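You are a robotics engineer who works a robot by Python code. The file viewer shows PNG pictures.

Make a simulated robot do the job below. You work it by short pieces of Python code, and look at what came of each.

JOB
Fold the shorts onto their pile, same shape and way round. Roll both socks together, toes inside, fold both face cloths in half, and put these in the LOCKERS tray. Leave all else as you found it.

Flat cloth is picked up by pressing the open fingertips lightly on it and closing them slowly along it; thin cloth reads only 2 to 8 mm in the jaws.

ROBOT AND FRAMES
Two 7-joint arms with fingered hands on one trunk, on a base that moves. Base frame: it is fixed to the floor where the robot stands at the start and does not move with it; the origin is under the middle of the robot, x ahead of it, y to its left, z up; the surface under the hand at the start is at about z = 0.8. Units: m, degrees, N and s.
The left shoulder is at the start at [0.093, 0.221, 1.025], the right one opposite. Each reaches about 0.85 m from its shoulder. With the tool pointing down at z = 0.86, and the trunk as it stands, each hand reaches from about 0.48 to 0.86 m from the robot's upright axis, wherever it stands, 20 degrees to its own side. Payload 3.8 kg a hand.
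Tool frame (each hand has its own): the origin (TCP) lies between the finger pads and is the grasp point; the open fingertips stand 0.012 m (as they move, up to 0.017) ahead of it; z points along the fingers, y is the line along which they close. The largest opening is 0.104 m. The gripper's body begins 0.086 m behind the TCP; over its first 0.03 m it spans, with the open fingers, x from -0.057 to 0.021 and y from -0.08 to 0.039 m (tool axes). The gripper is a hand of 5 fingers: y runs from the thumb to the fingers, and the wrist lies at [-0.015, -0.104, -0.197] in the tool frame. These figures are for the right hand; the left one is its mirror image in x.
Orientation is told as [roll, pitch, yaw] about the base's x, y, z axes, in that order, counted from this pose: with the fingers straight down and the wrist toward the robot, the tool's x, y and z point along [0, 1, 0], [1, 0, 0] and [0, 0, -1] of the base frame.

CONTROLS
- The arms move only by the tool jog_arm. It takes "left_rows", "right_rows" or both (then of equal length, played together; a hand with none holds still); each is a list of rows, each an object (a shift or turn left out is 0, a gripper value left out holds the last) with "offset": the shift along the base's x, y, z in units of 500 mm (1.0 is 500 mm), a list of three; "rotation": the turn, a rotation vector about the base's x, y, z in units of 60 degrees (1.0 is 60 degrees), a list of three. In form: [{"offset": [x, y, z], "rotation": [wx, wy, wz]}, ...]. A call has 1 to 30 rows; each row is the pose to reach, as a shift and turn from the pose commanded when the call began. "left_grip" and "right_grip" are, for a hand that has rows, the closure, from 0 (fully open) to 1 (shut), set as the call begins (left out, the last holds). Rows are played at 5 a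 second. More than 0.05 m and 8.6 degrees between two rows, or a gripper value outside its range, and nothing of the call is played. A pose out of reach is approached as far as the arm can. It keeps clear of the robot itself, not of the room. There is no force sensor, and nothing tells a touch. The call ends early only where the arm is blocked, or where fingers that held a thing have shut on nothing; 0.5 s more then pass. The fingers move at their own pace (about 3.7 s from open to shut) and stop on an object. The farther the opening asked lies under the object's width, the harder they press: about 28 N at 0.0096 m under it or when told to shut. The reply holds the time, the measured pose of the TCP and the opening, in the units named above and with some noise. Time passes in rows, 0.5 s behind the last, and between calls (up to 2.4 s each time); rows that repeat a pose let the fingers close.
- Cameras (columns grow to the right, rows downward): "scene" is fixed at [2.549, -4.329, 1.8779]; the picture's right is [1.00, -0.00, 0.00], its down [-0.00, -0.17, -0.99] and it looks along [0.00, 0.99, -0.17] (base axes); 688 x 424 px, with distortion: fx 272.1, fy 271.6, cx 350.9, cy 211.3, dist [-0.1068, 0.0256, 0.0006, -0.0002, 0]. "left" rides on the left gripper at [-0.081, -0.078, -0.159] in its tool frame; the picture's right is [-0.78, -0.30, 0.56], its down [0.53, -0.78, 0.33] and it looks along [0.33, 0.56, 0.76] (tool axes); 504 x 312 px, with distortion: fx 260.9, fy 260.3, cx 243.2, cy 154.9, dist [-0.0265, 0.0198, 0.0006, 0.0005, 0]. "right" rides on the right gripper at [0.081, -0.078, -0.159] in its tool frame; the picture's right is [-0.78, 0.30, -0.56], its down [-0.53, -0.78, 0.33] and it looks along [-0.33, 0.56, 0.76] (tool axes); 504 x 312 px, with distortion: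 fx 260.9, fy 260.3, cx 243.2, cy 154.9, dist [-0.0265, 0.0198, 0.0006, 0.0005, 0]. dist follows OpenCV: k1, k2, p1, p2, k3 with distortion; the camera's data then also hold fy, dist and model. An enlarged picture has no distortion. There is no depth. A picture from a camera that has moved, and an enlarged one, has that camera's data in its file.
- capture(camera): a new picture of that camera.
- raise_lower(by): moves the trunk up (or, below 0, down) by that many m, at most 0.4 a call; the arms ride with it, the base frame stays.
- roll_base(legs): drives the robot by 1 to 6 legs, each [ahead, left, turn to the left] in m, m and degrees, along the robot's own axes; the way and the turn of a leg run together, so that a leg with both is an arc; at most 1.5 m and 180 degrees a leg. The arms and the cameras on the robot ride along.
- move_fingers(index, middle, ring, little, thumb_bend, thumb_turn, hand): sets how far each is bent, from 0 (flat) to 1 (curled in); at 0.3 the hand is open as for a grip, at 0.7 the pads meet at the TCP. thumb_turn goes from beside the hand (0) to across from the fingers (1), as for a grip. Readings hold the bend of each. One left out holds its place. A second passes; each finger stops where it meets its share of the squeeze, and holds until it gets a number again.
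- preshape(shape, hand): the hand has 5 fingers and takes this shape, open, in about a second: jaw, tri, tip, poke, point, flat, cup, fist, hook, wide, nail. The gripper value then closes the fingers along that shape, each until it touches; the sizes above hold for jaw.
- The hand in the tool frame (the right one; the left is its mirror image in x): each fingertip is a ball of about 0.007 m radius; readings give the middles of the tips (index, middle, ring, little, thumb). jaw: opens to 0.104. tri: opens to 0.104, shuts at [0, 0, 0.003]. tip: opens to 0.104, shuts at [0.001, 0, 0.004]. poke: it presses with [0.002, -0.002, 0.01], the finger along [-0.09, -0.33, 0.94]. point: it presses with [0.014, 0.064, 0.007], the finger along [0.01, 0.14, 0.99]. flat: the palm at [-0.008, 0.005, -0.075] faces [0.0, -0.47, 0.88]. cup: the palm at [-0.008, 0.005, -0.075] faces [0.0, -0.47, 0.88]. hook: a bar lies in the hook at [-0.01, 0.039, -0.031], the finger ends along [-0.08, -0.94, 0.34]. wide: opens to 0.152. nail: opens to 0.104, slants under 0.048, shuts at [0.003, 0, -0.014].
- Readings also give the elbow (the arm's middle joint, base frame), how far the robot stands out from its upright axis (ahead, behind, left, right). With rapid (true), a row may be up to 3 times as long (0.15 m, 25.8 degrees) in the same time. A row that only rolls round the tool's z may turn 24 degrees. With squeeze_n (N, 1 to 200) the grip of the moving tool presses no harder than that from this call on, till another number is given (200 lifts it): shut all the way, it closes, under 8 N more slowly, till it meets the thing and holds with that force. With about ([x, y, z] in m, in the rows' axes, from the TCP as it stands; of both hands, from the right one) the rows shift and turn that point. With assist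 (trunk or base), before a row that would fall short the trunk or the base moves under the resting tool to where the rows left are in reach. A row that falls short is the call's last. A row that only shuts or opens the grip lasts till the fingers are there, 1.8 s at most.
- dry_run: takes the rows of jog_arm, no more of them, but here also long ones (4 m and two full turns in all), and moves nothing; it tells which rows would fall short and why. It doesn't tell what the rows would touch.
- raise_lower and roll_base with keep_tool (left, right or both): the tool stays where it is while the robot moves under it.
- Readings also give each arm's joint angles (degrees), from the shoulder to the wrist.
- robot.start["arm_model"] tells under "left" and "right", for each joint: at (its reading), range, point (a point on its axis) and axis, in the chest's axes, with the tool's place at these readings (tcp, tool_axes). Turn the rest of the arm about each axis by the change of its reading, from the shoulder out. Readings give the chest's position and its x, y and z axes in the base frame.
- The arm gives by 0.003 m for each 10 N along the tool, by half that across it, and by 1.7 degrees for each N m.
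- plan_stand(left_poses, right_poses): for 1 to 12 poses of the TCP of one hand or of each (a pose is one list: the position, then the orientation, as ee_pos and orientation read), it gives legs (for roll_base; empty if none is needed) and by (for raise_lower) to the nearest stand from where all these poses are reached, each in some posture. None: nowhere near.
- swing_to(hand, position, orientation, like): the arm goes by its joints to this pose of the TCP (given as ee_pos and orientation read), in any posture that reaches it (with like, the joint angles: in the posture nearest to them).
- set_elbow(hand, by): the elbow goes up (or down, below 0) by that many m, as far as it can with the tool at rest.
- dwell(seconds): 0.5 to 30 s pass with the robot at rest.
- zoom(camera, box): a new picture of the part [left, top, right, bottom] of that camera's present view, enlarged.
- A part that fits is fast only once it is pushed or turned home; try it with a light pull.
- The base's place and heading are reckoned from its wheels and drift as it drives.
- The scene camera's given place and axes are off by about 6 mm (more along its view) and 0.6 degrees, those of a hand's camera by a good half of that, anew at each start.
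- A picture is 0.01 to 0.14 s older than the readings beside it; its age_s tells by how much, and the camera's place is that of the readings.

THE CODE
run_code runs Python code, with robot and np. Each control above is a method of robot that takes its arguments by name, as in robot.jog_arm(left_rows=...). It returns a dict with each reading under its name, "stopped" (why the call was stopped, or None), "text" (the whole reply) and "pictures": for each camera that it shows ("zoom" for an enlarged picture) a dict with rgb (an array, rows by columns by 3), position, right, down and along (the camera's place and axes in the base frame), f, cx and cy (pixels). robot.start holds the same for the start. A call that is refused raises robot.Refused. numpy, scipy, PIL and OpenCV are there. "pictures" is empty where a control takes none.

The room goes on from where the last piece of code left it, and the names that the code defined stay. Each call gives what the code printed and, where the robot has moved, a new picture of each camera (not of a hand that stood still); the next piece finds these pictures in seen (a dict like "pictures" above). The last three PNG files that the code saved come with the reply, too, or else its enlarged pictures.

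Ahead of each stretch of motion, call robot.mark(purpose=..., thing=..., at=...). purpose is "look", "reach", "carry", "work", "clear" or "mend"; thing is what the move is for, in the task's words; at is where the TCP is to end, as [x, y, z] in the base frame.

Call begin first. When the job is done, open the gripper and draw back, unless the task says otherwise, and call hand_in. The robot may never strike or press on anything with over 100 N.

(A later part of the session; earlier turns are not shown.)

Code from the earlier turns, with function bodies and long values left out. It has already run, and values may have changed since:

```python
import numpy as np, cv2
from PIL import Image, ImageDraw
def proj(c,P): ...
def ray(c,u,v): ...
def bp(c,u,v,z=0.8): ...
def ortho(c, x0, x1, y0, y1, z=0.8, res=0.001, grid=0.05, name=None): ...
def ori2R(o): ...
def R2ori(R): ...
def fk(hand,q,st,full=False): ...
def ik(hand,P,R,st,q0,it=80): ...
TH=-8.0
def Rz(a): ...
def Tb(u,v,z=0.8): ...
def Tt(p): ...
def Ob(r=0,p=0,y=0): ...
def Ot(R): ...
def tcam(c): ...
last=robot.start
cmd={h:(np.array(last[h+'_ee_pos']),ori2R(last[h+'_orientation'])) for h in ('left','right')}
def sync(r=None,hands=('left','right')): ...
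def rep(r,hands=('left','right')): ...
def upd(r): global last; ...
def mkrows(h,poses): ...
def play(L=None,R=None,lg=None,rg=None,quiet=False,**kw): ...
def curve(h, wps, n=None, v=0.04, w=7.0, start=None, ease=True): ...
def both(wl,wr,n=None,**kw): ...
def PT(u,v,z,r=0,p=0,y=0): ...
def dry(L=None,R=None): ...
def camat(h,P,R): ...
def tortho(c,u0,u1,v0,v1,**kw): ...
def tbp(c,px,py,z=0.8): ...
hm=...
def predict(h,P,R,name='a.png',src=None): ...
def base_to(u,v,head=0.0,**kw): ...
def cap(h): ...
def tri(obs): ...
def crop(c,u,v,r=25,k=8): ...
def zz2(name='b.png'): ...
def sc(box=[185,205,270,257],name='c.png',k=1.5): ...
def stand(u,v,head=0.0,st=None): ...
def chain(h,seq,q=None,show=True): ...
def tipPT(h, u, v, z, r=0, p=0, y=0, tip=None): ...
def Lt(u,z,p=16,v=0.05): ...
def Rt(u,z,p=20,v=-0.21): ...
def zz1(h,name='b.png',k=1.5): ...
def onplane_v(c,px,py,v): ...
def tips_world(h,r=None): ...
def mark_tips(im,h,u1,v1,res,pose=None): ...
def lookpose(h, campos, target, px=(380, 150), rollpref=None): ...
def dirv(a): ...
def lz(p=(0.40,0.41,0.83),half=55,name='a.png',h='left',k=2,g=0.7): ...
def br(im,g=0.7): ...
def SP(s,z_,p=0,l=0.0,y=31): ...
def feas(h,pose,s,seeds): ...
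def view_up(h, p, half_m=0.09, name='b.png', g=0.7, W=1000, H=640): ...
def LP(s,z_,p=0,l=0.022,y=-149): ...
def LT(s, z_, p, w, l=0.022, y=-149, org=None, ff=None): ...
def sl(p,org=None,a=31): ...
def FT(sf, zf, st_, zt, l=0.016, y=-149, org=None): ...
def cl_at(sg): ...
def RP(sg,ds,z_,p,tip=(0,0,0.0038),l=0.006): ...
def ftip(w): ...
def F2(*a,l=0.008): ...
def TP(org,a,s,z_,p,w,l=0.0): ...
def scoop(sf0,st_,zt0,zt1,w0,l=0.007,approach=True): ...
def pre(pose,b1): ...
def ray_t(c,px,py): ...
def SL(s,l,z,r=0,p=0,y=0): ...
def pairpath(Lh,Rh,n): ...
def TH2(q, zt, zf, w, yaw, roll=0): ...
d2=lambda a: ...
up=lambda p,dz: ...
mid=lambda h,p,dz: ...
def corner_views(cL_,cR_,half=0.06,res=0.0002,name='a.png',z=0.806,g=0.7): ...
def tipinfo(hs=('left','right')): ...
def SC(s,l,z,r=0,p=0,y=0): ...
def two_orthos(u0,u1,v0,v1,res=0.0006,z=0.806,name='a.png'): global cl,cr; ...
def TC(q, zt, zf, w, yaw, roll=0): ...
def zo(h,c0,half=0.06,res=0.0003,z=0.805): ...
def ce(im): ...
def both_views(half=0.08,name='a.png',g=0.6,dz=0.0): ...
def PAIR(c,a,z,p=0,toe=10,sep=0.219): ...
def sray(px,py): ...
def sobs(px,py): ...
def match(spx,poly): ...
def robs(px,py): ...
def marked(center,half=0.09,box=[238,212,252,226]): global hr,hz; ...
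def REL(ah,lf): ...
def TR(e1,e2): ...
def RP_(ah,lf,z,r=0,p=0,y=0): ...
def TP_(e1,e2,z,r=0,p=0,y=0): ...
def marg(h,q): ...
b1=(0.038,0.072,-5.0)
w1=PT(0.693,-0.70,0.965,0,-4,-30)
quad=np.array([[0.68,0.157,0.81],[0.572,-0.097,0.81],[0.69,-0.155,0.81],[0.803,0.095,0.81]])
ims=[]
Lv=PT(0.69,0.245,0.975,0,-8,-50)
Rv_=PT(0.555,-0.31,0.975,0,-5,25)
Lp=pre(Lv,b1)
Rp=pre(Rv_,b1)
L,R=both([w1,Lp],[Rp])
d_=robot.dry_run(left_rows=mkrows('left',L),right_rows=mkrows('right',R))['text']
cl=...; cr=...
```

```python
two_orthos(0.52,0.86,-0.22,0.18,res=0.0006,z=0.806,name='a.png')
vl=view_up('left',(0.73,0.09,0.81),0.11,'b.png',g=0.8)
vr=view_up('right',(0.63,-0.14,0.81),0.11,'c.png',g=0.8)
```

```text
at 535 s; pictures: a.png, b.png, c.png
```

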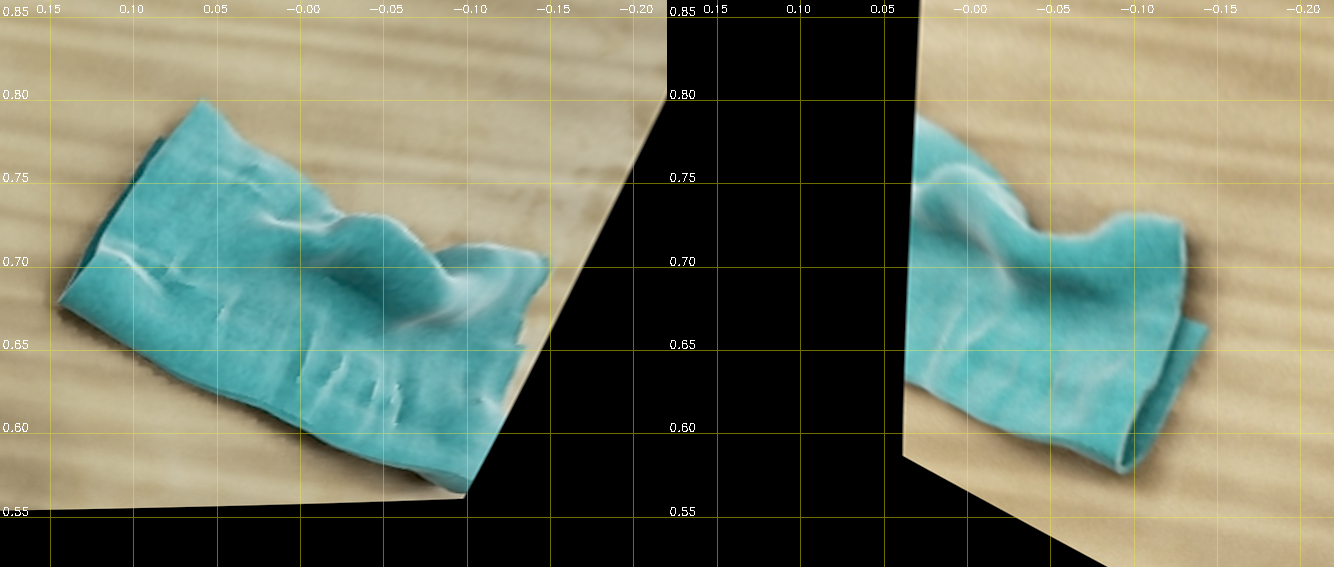

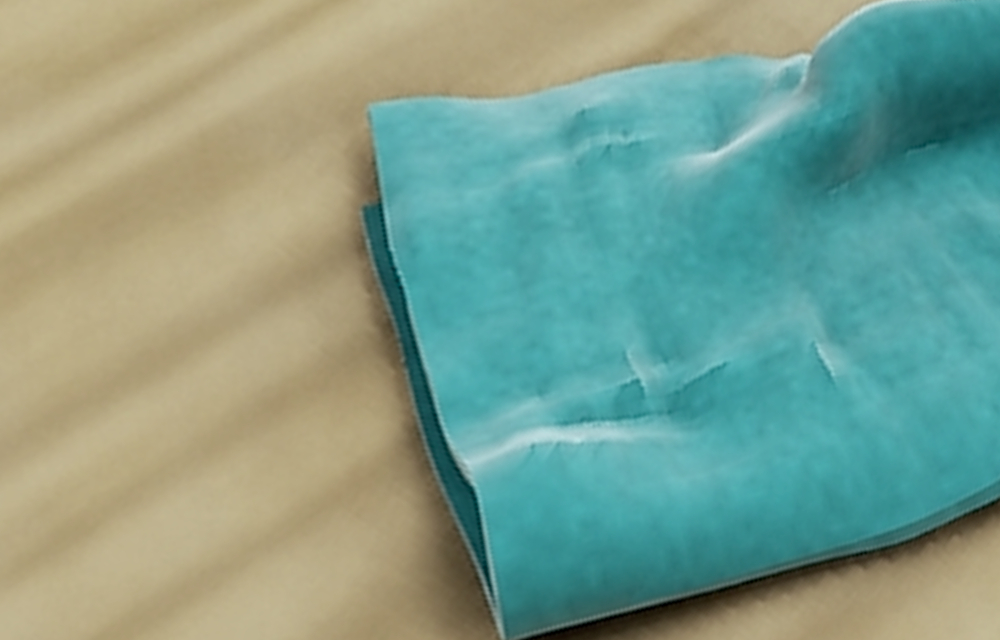

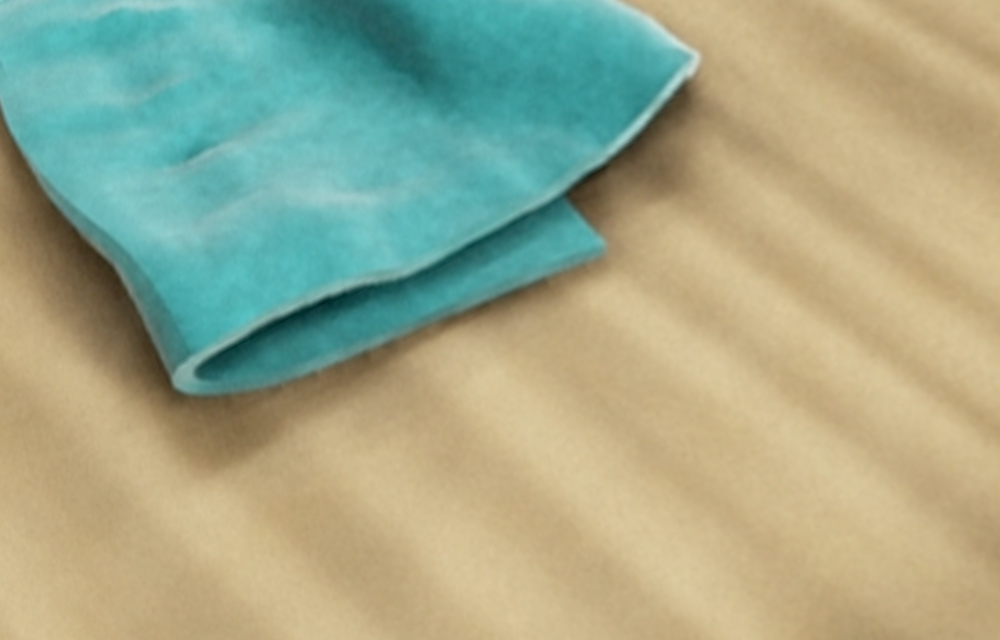

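```python
yL,yR=-35,-15
qL=np.array([0.675,0.118]);qR=np.array([0.596,-0.078])
wL,wR=0.037,0.05
pL=TC(qL,0.8068,0.8108,wL,yL);pR=TC(qR,0.8093,0.8133,wR,yR)
print(Tt(pL[0]),Tt(pR[0]))
L,R=both([up(pL,0.09),up(pL,0.04)],[up(pR,0.09),up(pR,0.04)])
print(len(L));dry(L+[pL],R+[pR])
print(last['left_width'],last['right_width'])
```

```text
[0.6746929  0.11821504 0.8124307 ] [ 0.59571075 -0.07792249  0.81493769]
9
every row is in reach
left fingertips at the last pose, as now bent (base frame): [[0.707, -0.006, 0.812], [0.718, 0.006, 0.812], [0.73, 0.018, 0.816], [0.74, 0.029, 0.828], [0.658, 0.048, 0.806]]
right fingertips at the last pose, as now bent (base frame): [[0.614, -0.169, 0.813], [0.607, -0.184, 0.814], [0.601, -0.2, 0.817], [0.596, -0.215, 0.829], [0.545, -0.146, 0.808]]
0.0574 0.0555
at 535 s; pictures: scene
```

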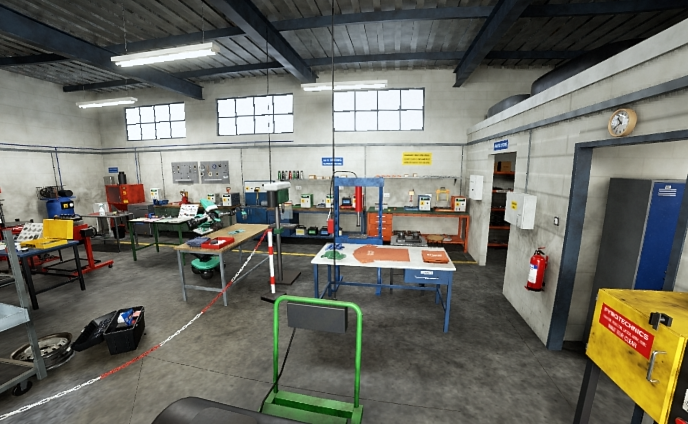

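```python
vl0,vr0=vl,vr;cl0,cr0=cl,cr
robot.mark(purpose='reach',thing='teal face cloth',at=pL[0].tolist())
L,R=both([up(pL,0.09),up(pL,0.04)],[up(pR,0.09),up(pR,0.04)],n=11)
play(L,R,lg=1-wL/0.104,rg=1-wR/0.104)
corner_views(qL,qR,half=0.07,res=0.00022,z=0.814,g=0.8)
both_views(half=0.09,name='b.png',g=0.8,dz=-0.035)
```

```text
t=537.2 stop=None
  left uvz=[0.6747 0.1175 0.8529] ori=[  0.1  -6.1 -35.3] w=0.0388 d=[ 0.  -0.7  0.5] q=[100  50 -79 104  68 -57  29]
  right uvz=[ 0.5959 -0.0783  0.8536] ori=[ -0.1  -4.8 -15.1] w=0.0502 d=[ 0.2 -0.4 -1.3] q=[106  43 -86 118  49 -89  84]
  base uv=[0.045 0.077] head=-5.7 chest=[0.101 0.067 1.037]
at 537 s; pictures: scene, right, left, a.png, b.png
```

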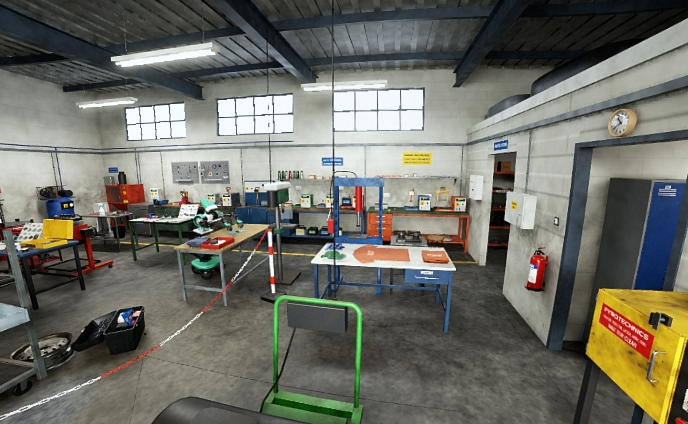

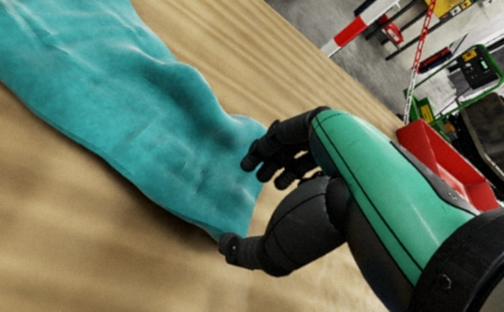

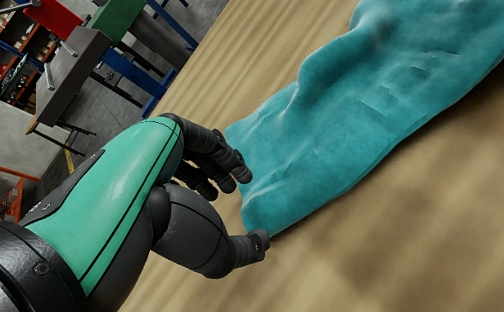

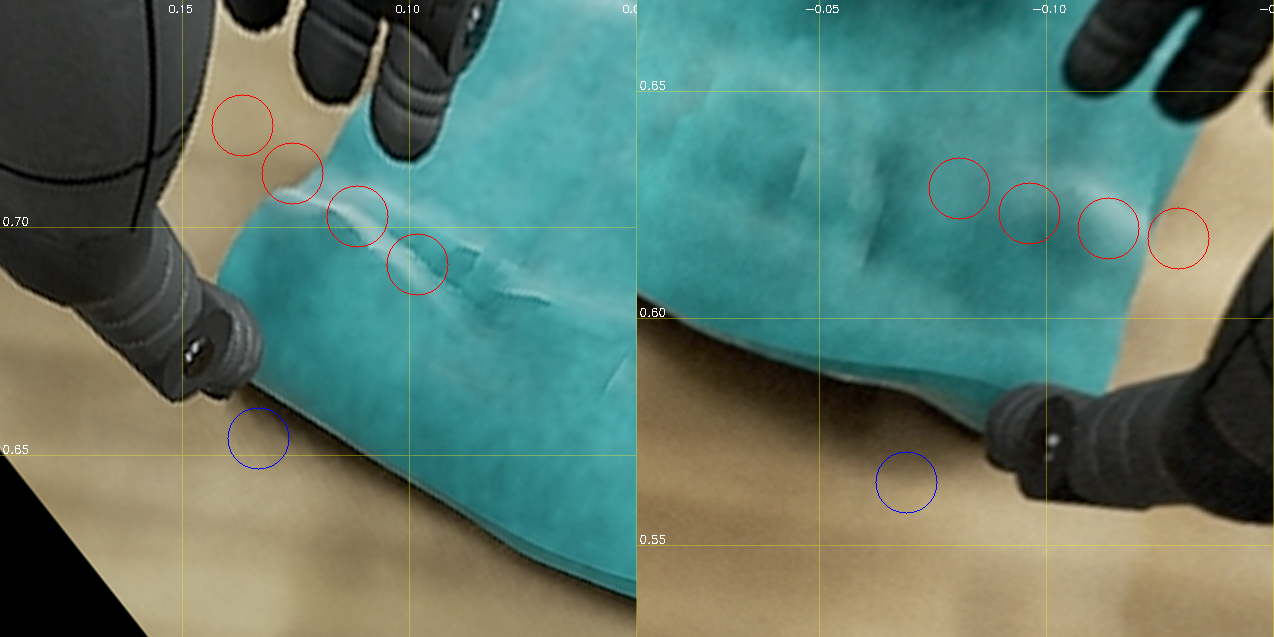

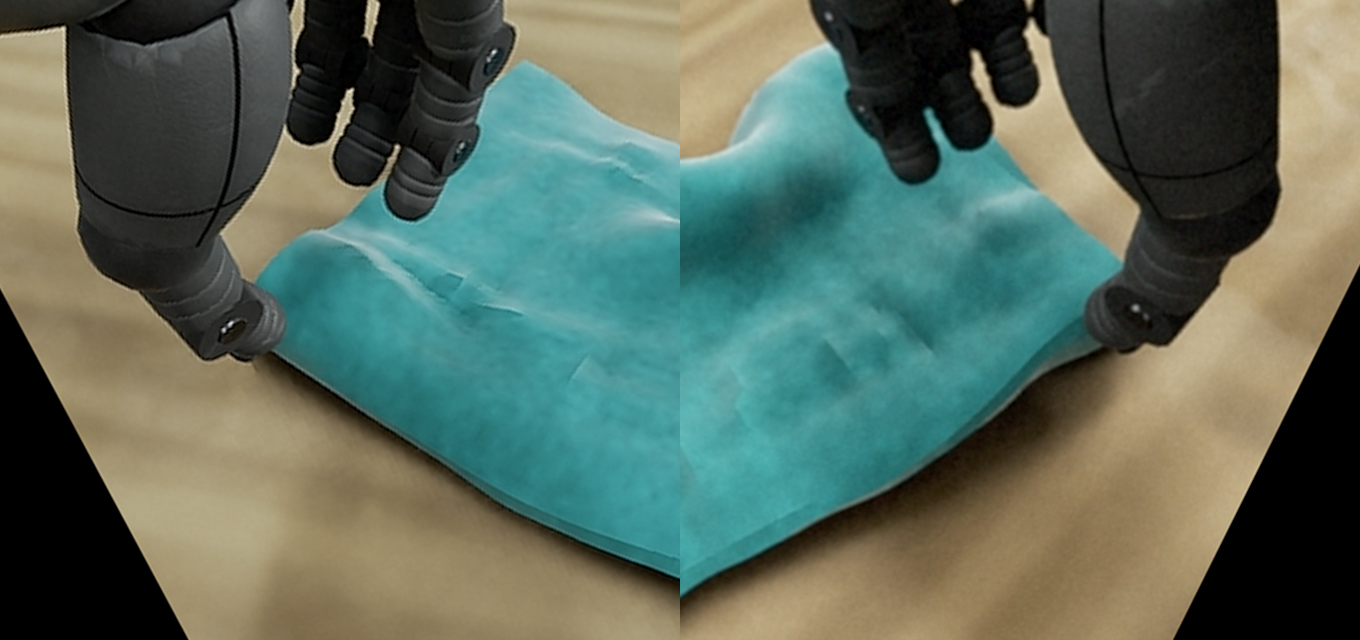

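```python
f0={h:np.array(last[h+'_fingertips']) for h in ('left','right')}
qL=np.array([0.675,0.118])+0.002*d2(-35)+0.002*d2(-125);qR=np.array([0.596,-0.078])+0.004*d2(-15)
wL=0.0385
pL=TC(qL,0.8088,0.8102,wL,yL);pR=TC(qR,0.8118,0.8132,wR,yR)
L,R=both([pL],[pR],n=5)
play(L+[pL],R+[pR])
tipinfo()
both_views(half=0.09,name='b.png',g=0.8,dz=0.0)
z=sc([226,221,250,236],'c.png',1.6)
```

```text
t=538.9 stop=None
  left uvz=[0.6752 0.1145 0.8144] ori=[  0.1  -3.4 -35.2] w=0.0384 d=[-0.1 -0.8  1.3] q=[ 99  48 -83 102  66 -56  29]
  right uvz=[ 0.5991 -0.0791  0.8167] ori=[  0.1  -2.4 -15.1] w=0.0498 d=[-0.6 -0.1  0.6] q=[103  43 -88 116  48 -85  84]
  base uv=[0.045 0.077] head=-5.7 chest=[0.1   0.067 1.036]
left z [0.8116 0.8121 0.8157 0.8286 0.809 ] moved mm [0. 1. 0. 0. 0.]
right z [0.8146 0.8143 0.8178 0.8304 0.8122] moved mm [0. 0. 0. 0. 0.]
at 539 s; pictures: scene, right, left, b.png, c.png
```

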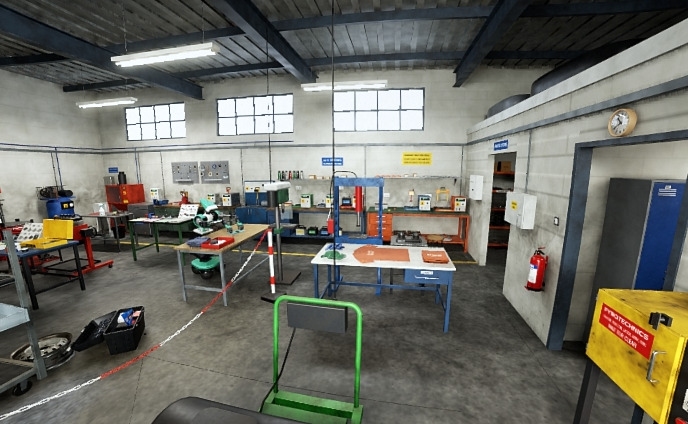

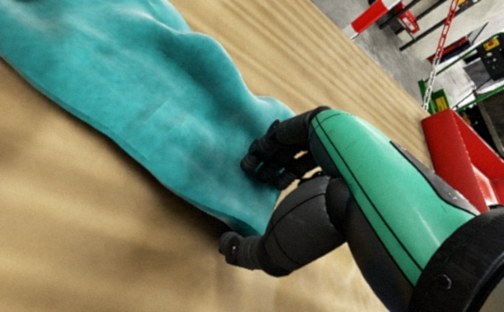

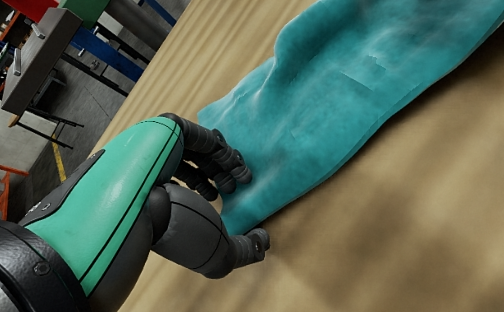

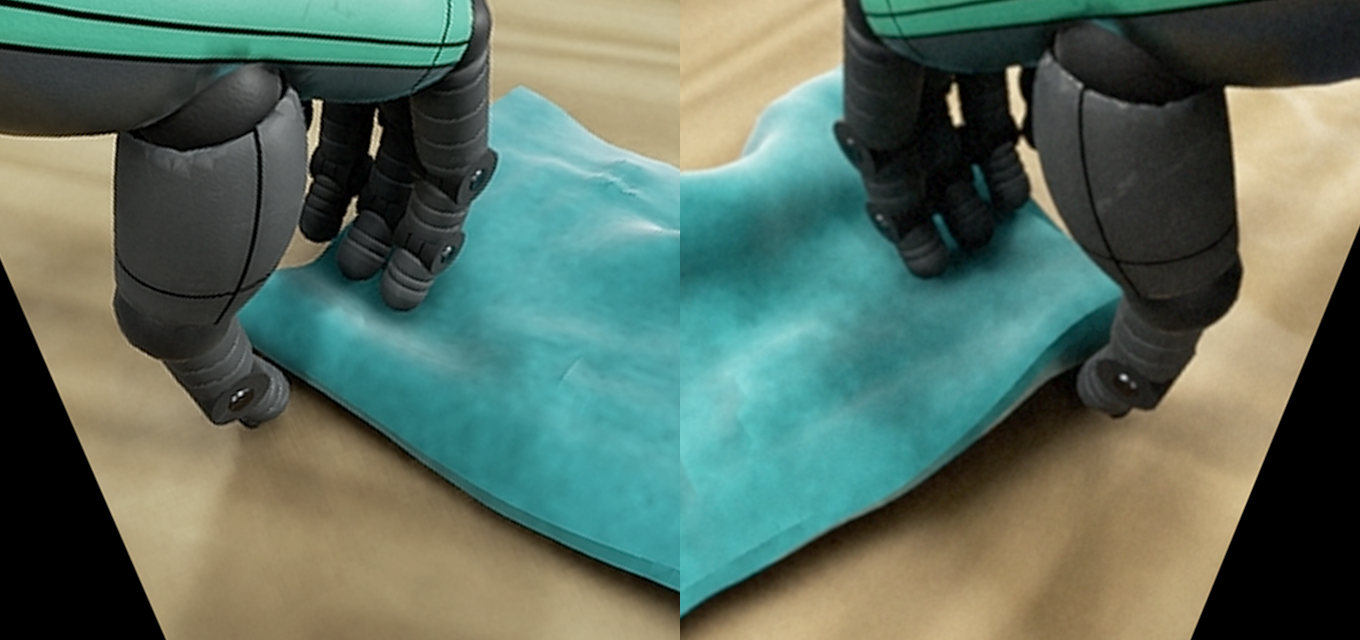

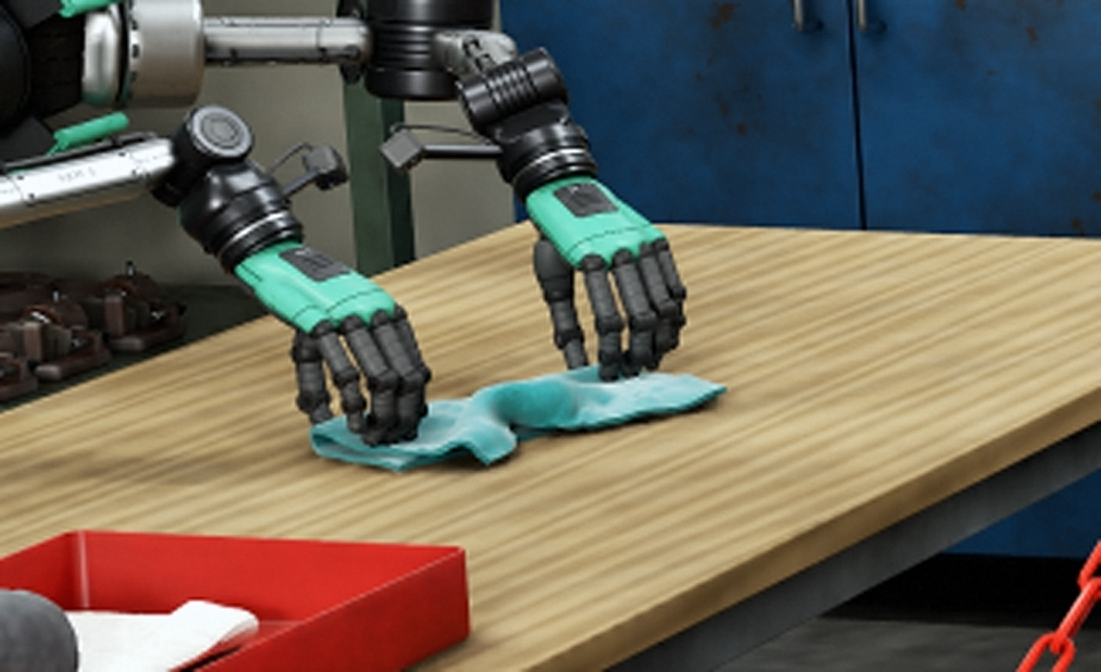

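```python
robot.mark(purpose='reach',thing='teal face cloth',at=pL[0].tolist())
def ps(q,zt,zf,w,y): return TC(q,zt,zf,w,y)
L=[ps(qL,0.8088,0.8092,w,yL) for w in (0.0385,0.034,0.028,0.022,0.019,0.019)]
R=[ps(qR,0.8118,0.8118,w,yR) for w in (0.048,0.043,0.037,0.031,0.026,0.022)]
play(L,R,lg=1-0.019/0.104,rg=1-0.022/0.104)
tipinfo()
both_views(half=0.09,name='b.png',g=0.8,dz=0.0)
z=sc([226,221,250,236],'c.png',1.6)
```

```text
t=540.6 stop=None
  left uvz=[0.6749 0.1144 0.8141] ori=[ -0.2  -3.1 -35. ] w=0.0148 d=[-0.4 -0.9  1.5] q=[ 99  48 -83 101  67 -56  29]
  right uvz=[ 0.5993 -0.0799  0.8173] ori=[  0.   -2.4 -15.2] w=0.0163 d=[-0.4 -0.9  1.9] q=[103  43 -88 116  48 -86  84]
  base uv=[0.045 0.077] head=-5.7 chest=[0.1   0.067 1.036]
left z [0.8117 0.8111 0.8137 0.8277 0.8128] moved mm [11.4 13.  16.5 17.5 20.1]
right z [0.8149 0.8152 0.818  0.8301 0.8159] moved mm [18.7 16.5 22.1 22.9 22.8]
at 541 s; pictures: scene, right, left, b.png, c.png
```

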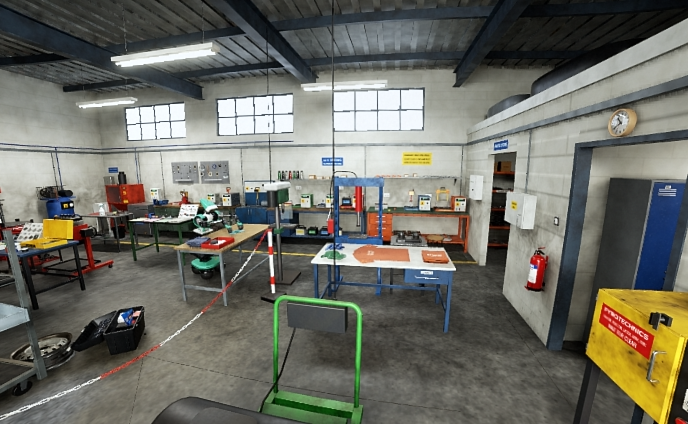

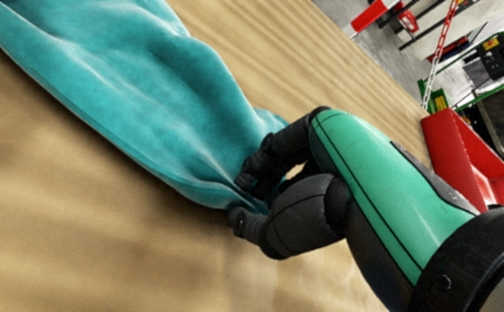

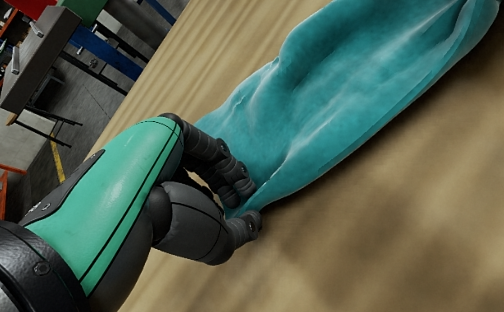

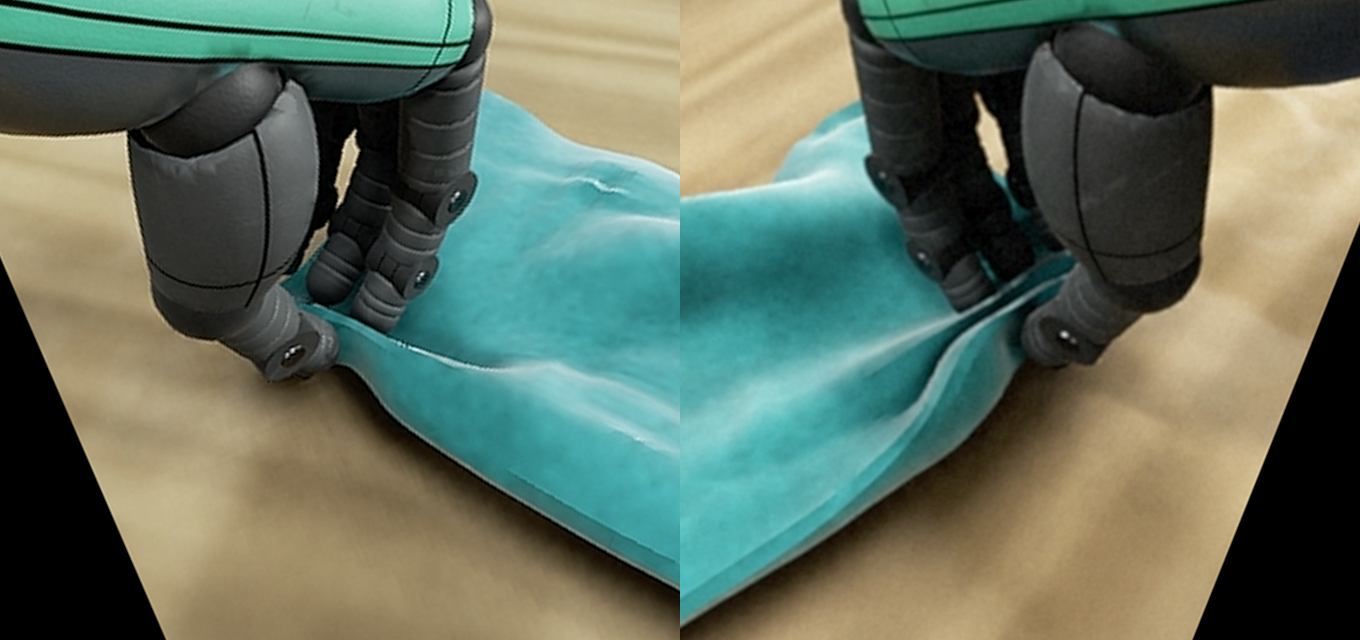

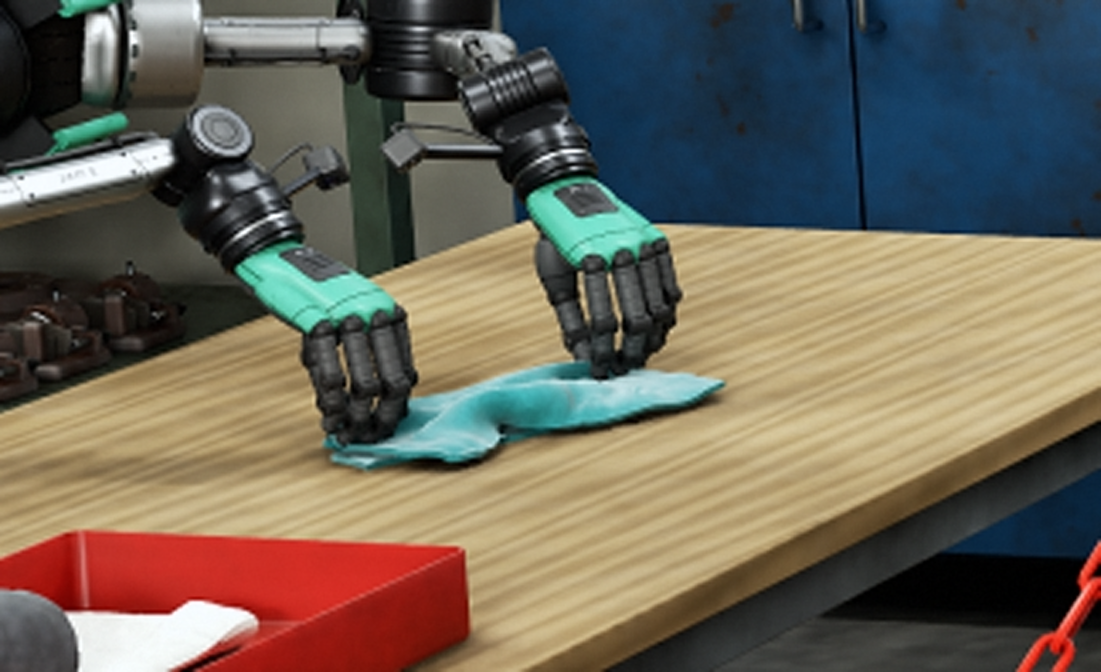

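```python
pL1=cmd['left'];pR1=cmd['right']
play([pL1]*4,[pR1]*4,lg=1,rg=1)
print(np.linalg.norm(pL1[0]-pR1[0]))
c0=(Tt(pL1[0])+Tt(pR1[0]))[:2]/2;dd=(Tt(pL1[0])-Tt(pR1[0]))[:2];a0=np.degrees(np.arctan2(dd[1],dd[0]))-90;print(c0,a0)
both_views(half=0.07,name='b.png',g=0.8,dz=0.0)
```

```text
t=542.6 stop=None
  left uvz=[0.675  0.1148 0.8143] ori=[ -0.2  -3.1 -35. ] w=0.0053 d=[-0.3 -0.6  1.7] q=[ 99  48 -83 101  67 -56  29]
  right uvz=[ 0.5992 -0.0804  0.8174] ori=[ -0.1  -2.3 -15.3] w=0.0042 d=[-0.5 -1.4  2. ] q=[103  43 -88 115  48 -86  84]
  base uv=[0.045 0.077] head=-5.7 chest=[0.1   0.067 1.036]
0.20852946544873585
[0.63753918 0.01815937] -21.258613749388616
at 543 s; pictures: scene, right, left, b.png
```

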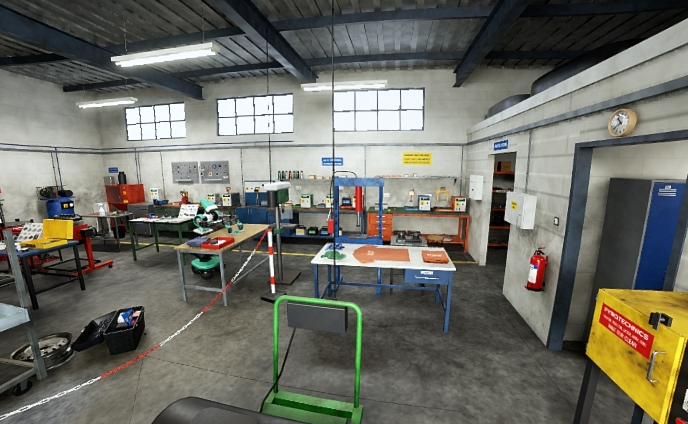

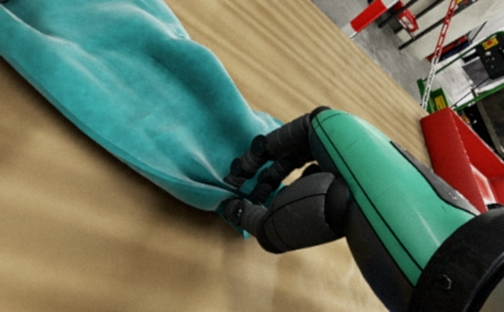

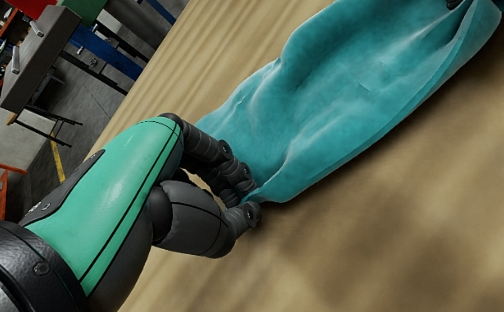

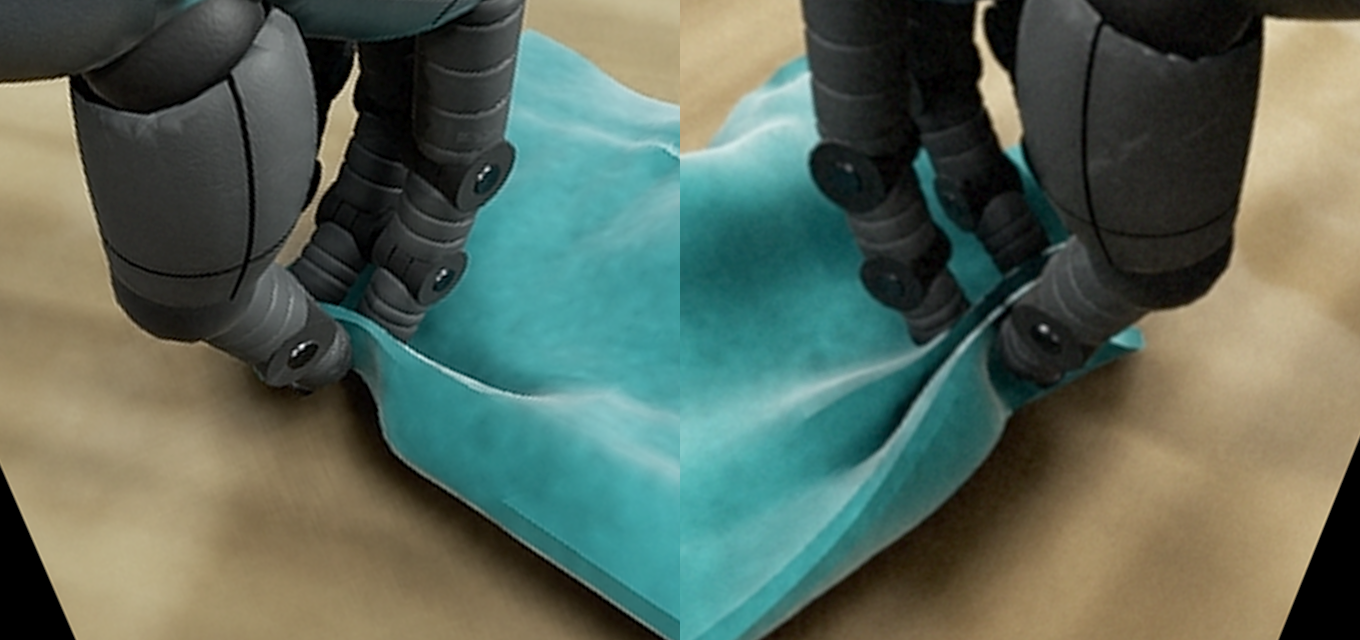

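```python
SEP=0.2085
hd=last['robot x, y, heading'][2]-TH
wp1=(up(pL1,0.035),up(pR1,0.035))
def pairwp(c,a,z,p,toe=10): return PAIR(c,a,z,p,toe=toe,sep=SEP)
cH=REL(0.68,-0.14)
def pairseq(c0,a0,z0,p0,c1,a1,z1,p1,n,toeL=(13.7,10),toeR=(6.3,10),zpow=1.0,xyp=1.0):
    L=[];R=[]
    for t in np.arange(1,n+1)/n:
        t=t-0.6*np.sin(2*np.pi*t)/(2*np.pi)
        s=t**xyp;tz=1-(1-t)**zpow
        c=c0*(1-s)+c1*s;a=a0*(1-s)+a1*s;z=z0*(1-tz)+z1*tz;p=p0*(1-t)+p1*t
        L.append(PAIR(c,a,z,p,toe=toeL[0]*(1-t)+toeL[1]*t,sep=SEP)[0]);R.append(PAIR(c,a,z,p,toe=toeR[0]*(1-t)+toeR[1]*t,sep=SEP)[1])
    return L,R
L,R=pairseq(c0,a0,Tt(pL1[0])[2],-3,cH,hd,1.015,-18,14,zpow=1.4,xyp=1.8)
print(np.round([Tt(p[0]) for p in L[:3]],4),Tt(pL1[0]),np.round([Tt(p[0]) for p in R[:3]],4),Tt(pR1[0]))
d_=robot.dry_run(left_rows=mkrows('left',L),right_rows=mkrows('right',R))['text'];print(d_[:300])
if d_.startswith('every row'):
    robot.mark(purpose='carry',thing='teal face cloth',at=L[-1][0].tolist())
    play(L,R)
    z=sc([218,210,252,240],'c.png',1.3)
    cl=cap('left');cr=cap('right')
    Image.fromarray(np.hstack([cl['rgb'],cr['rgb']])).resize((1512,468)).save('a.png')
```

```text
[[0.6754 0.1151 0.8211]
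 [0.6757 0.1142 0.8317]
 [0.6763 0.1122 0.8461]] [0.67533988 0.11532047 0.81264533] [[ 0.5999 -0.0793  0.8236]
 [ 0.6005 -0.0803  0.8342]
 [ 0.6019 -0.0825  0.8486]] [ 0.59973848 -0.07900172  0.8154477 ]
every row is in reach
left fingertips at the last pose, as now bent (base frame): [[0.715, -0.138, 1.015], [0.72, -0.121, 1.015], [0.723, -0.103, 1.017], [0.727, -0.089, 1.029], [0.701, -0.127, 1.012]]
right fingertips at the last pose, as now bent (base frame): [[0.668, -0.316, 1.015], [0.668, -0.3
t=546.0 stop=None
  left uvz=[ 0.7177 -0.0282  1.015 ] ori=[  0.3 -18.  -15.8] w=0.0030 d=[-0.3 -1.8  0. ] q=[117  19 -79  84  53 -74  58]
  right uvz=[ 0.6972 -0.2348  1.0175] ori=[  0.2 -18.2   4.3] w=0.0027 d=[-0.2 -0.9  0. ] q=[113  58 -73  96  69 -62  31]
  base uv=[0.045 0.077] head=-5.7 chest=[0.1   0.067 1.037]
at 546 s; pictures: scene, right, left, c.png, a.png
```

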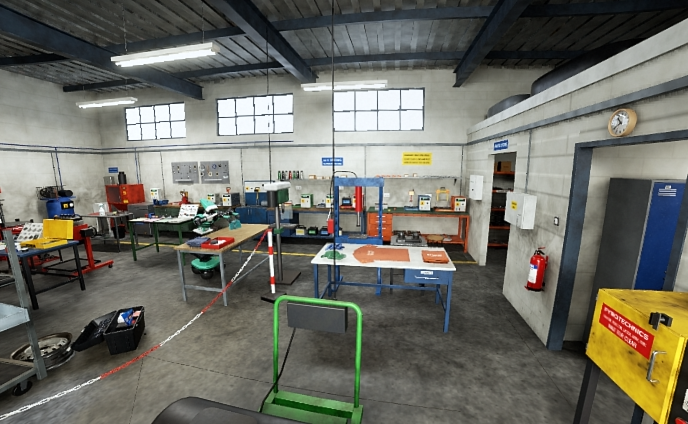

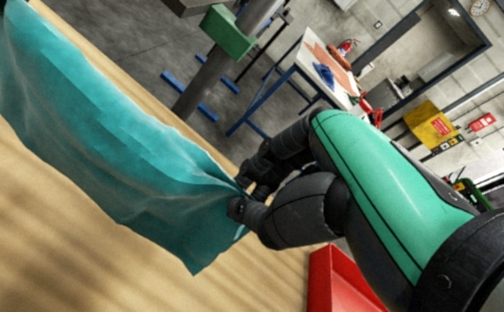

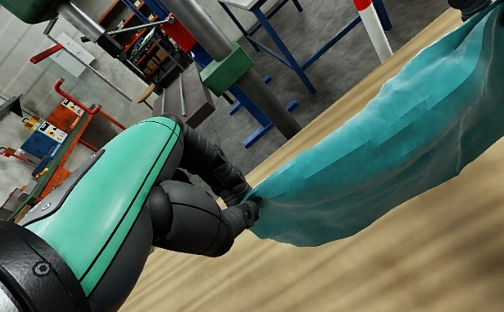

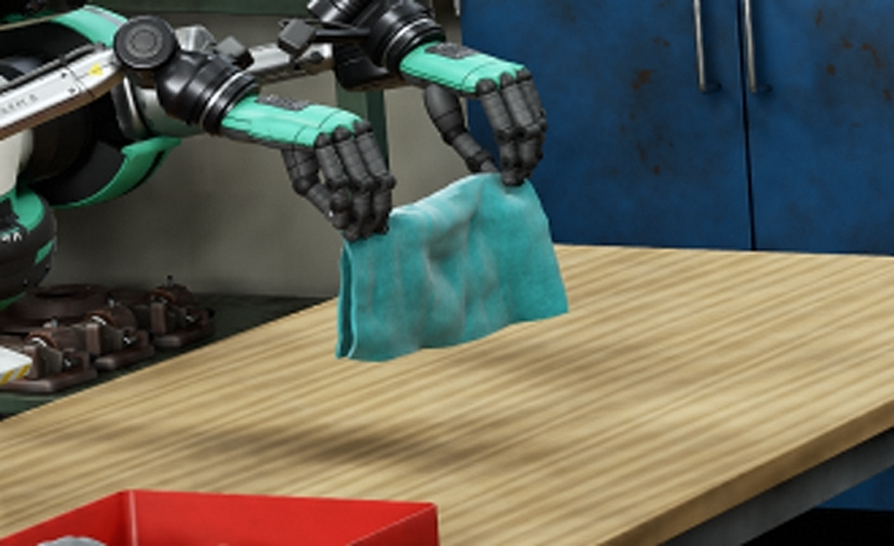

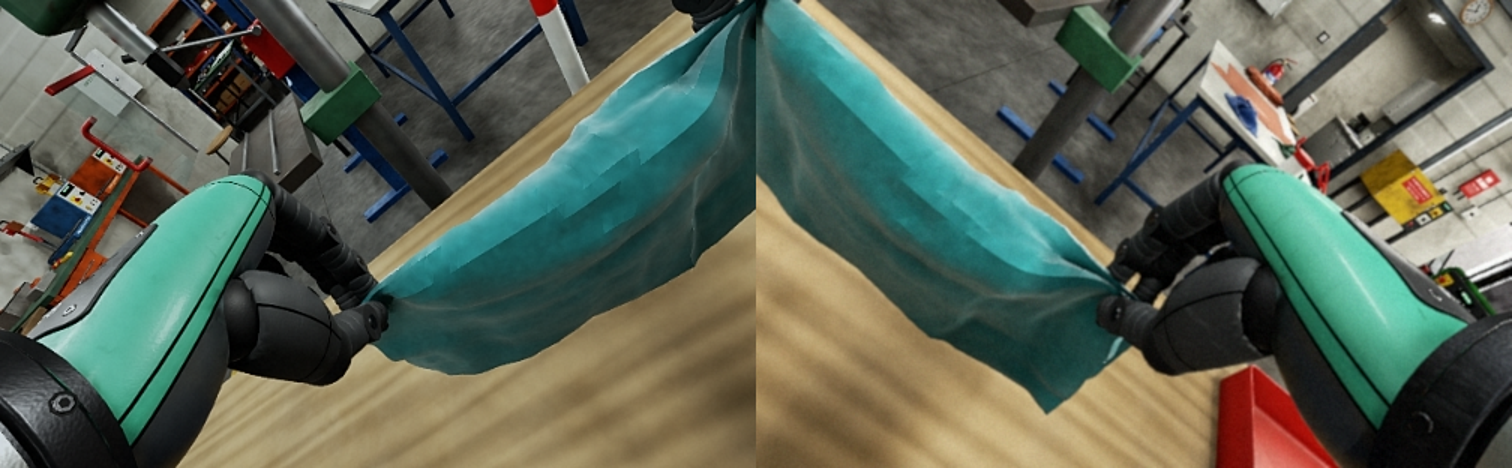

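```python
z=sc([228,214,243,226],'c.png',1.5)
vl=view_up('left',(0.72,-0.06,0.93),0.10,'a.png',g=0.6)
vr=view_up('right',(0.70,-0.19,0.93),0.10,'b.png',g=0.6)
print(np.round(Tt(cl['position']),3),np.round(Tt(cr['position']),3))
```

```text
[ 0.575 -0.072  1.142] [ 0.568 -0.164  1.144]
at 548 s; pictures: c.png, a.png, b.png
```

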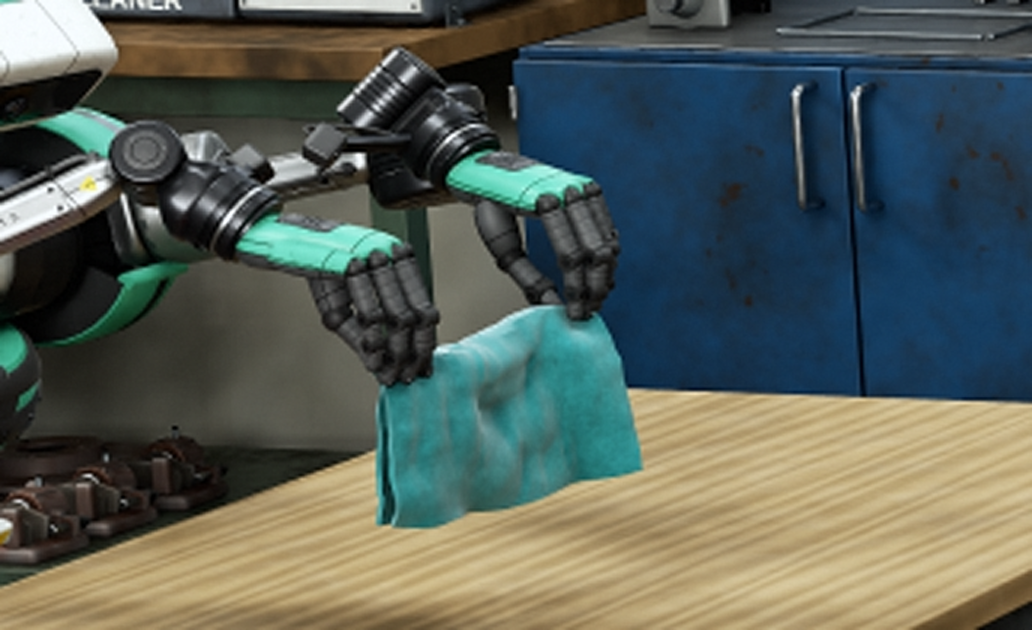

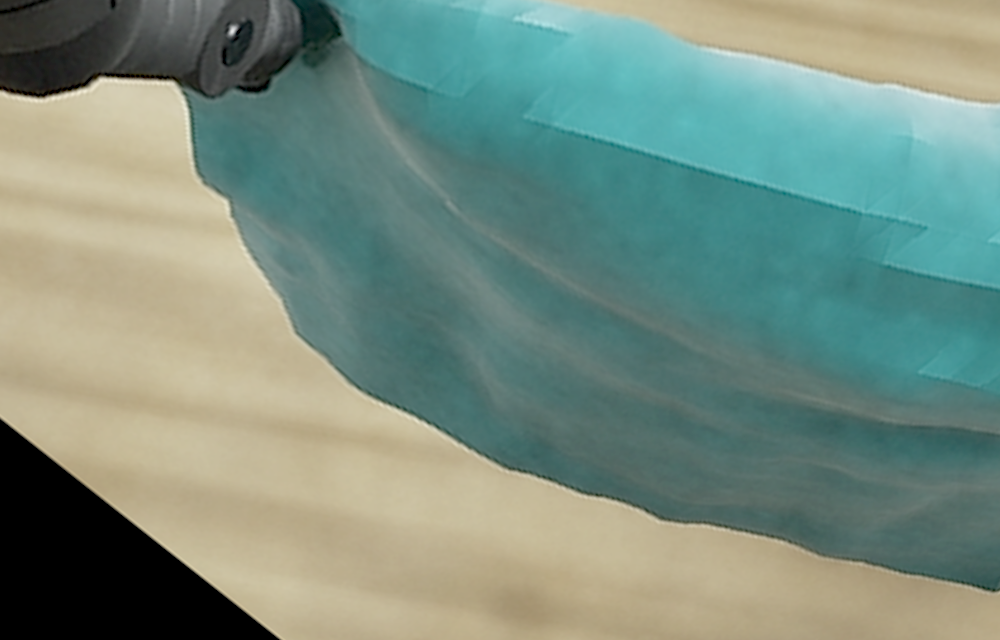

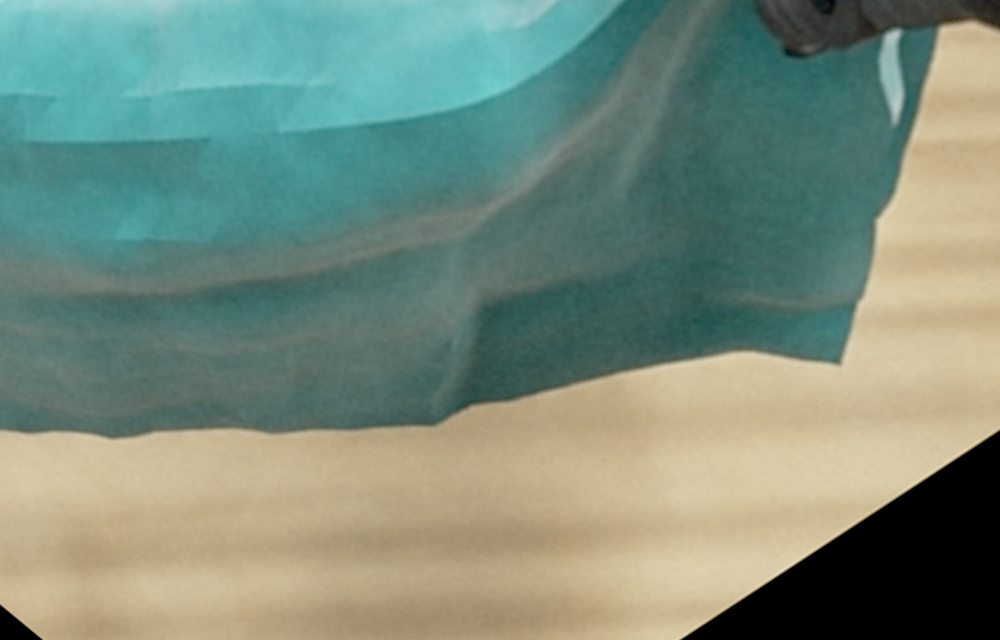

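```python
def relpair(ah,lf,z,p): return PAIR(REL(ah,lf),hd,z,p,toe=10,sep=SEP)
W_=[relpair(0.79,-0.21,1.01,-25),relpair(0.815,-0.21,0.93,-30),relpair(0.73,-0.21,0.845,-27)]
L,R=both([w[0] for w in W_],[w[1] for w in W_])
dry(L,R)
for w in W_:
    print(np.round(feas('left',w[0],last,[np.array(last['left_joint angles'])])[0]),np.round(feas('right',w[1],last,[np.array(last['right_joint angles'])])[0]))
```

```text
every row is in reach
left fingertips at the last pose, as now bent (base frame): [[0.749, -0.213, 0.847], [0.752, -0.201, 0.846], [0.753, -0.182, 0.846], [0.756, -0.167, 0.858], [0.735, -0.206, 0.842]]
right fingertips at the last pose, as now bent (base frame): [[0.702, -0.402, 0.847], [0.697, -0.423, 0.846], [0.689, -0.436, 0.846], [0.684, -0.451, 0.858], [0.684, -0.405, 0.84]]
[116.  -7. -81.  40.  49. -54.  47.] [110.  48. -73.  66.  75. -47.   9.]
[108.  -6. -86.  39.  36. -43.  58.] [101.  48. -76.  65.  72. -31.  12.]
[102.   7. -92.  72.  25. -57.  77.] [ 93.  64. -80.  90.  53. -28.  35.]
at 548 s; pictures: scene
```

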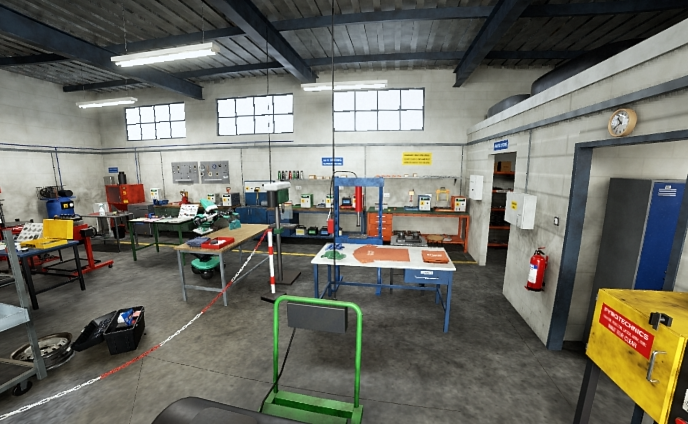

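```python
zc_=tcam(z)
def zat(px,py,v):
    d=ray(zc_,px/1.5,py/1.5);t=(v-zc_['position'][1])/d[1];return zc_['position']+t*d
tipR=Tt(tips_world('right')[2]);tipL=Tt(tips_world('left')[0])
aR=zat(390,383,tipR[1]);aL=zat(578,320,tipL[1]);print(tipR,aR,tipL,aL)
hR=zat(397,527,-0.265)-aR+tipR-[0,0,0.007];hL=zat(642,468,0.0)-aL+tipL-[0,0,0.007];hM=zat(500,508,-0.15)-aR+tipR-[0,0,0.007]
print(hR,hM,hL)
if min(hR[2],hM[2],hL[2])>0.878:
    robot.mark(purpose='carry',thing='teal face cloth',at=Tb(0.74,-0.56,1.015).tolist())
    r=upd(robot.roll_base(legs=[[0.068,-0.53,0]]));sync(r);rep(r)
    cl=cap('left');cr=cap('right')
    Image.fromarray(np.hstack([cl['rgb'],cr['rgb']])).resize((1512,468)).save('a.png')
    z=sc([195,215,230,250],'c.png',1.4)
```

```text
[ 0.70278547 -0.26070759  1.01787222] [ 0.76602983 -0.26070759  1.01840177] [ 0.72805234 -0.03296263  1.01402022] [ 0.77608151 -0.03296263  1.01815724]
[ 0.7022441  -0.265       0.90641675] [ 0.71108597 -0.15        0.89328653] [7.51670428e-01 2.70616862e-16 8.86041266e-01]
t=551.6 stop=None
  left uvz=[ 0.7349 -0.575   1.0151] ori=[ -0.1 -18.  -15.9] w=0.0030 d=[0. 0. 0.] q=[117  19 -79  84  53 -74  58]
  right uvz=[ 0.7135 -0.7826  1.0171] ori=[  0.1 -18.2   4. ] w=0.0000 d=[0. 0. 0.] q=[113  58 -73  96  69 -62  31]
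  base uv=[ 0.065 -0.475] head=-6.1 chest=[ 0.118 -0.479  1.037]
at 552 s; pictures: scene, right, left, a.png, c.png
```

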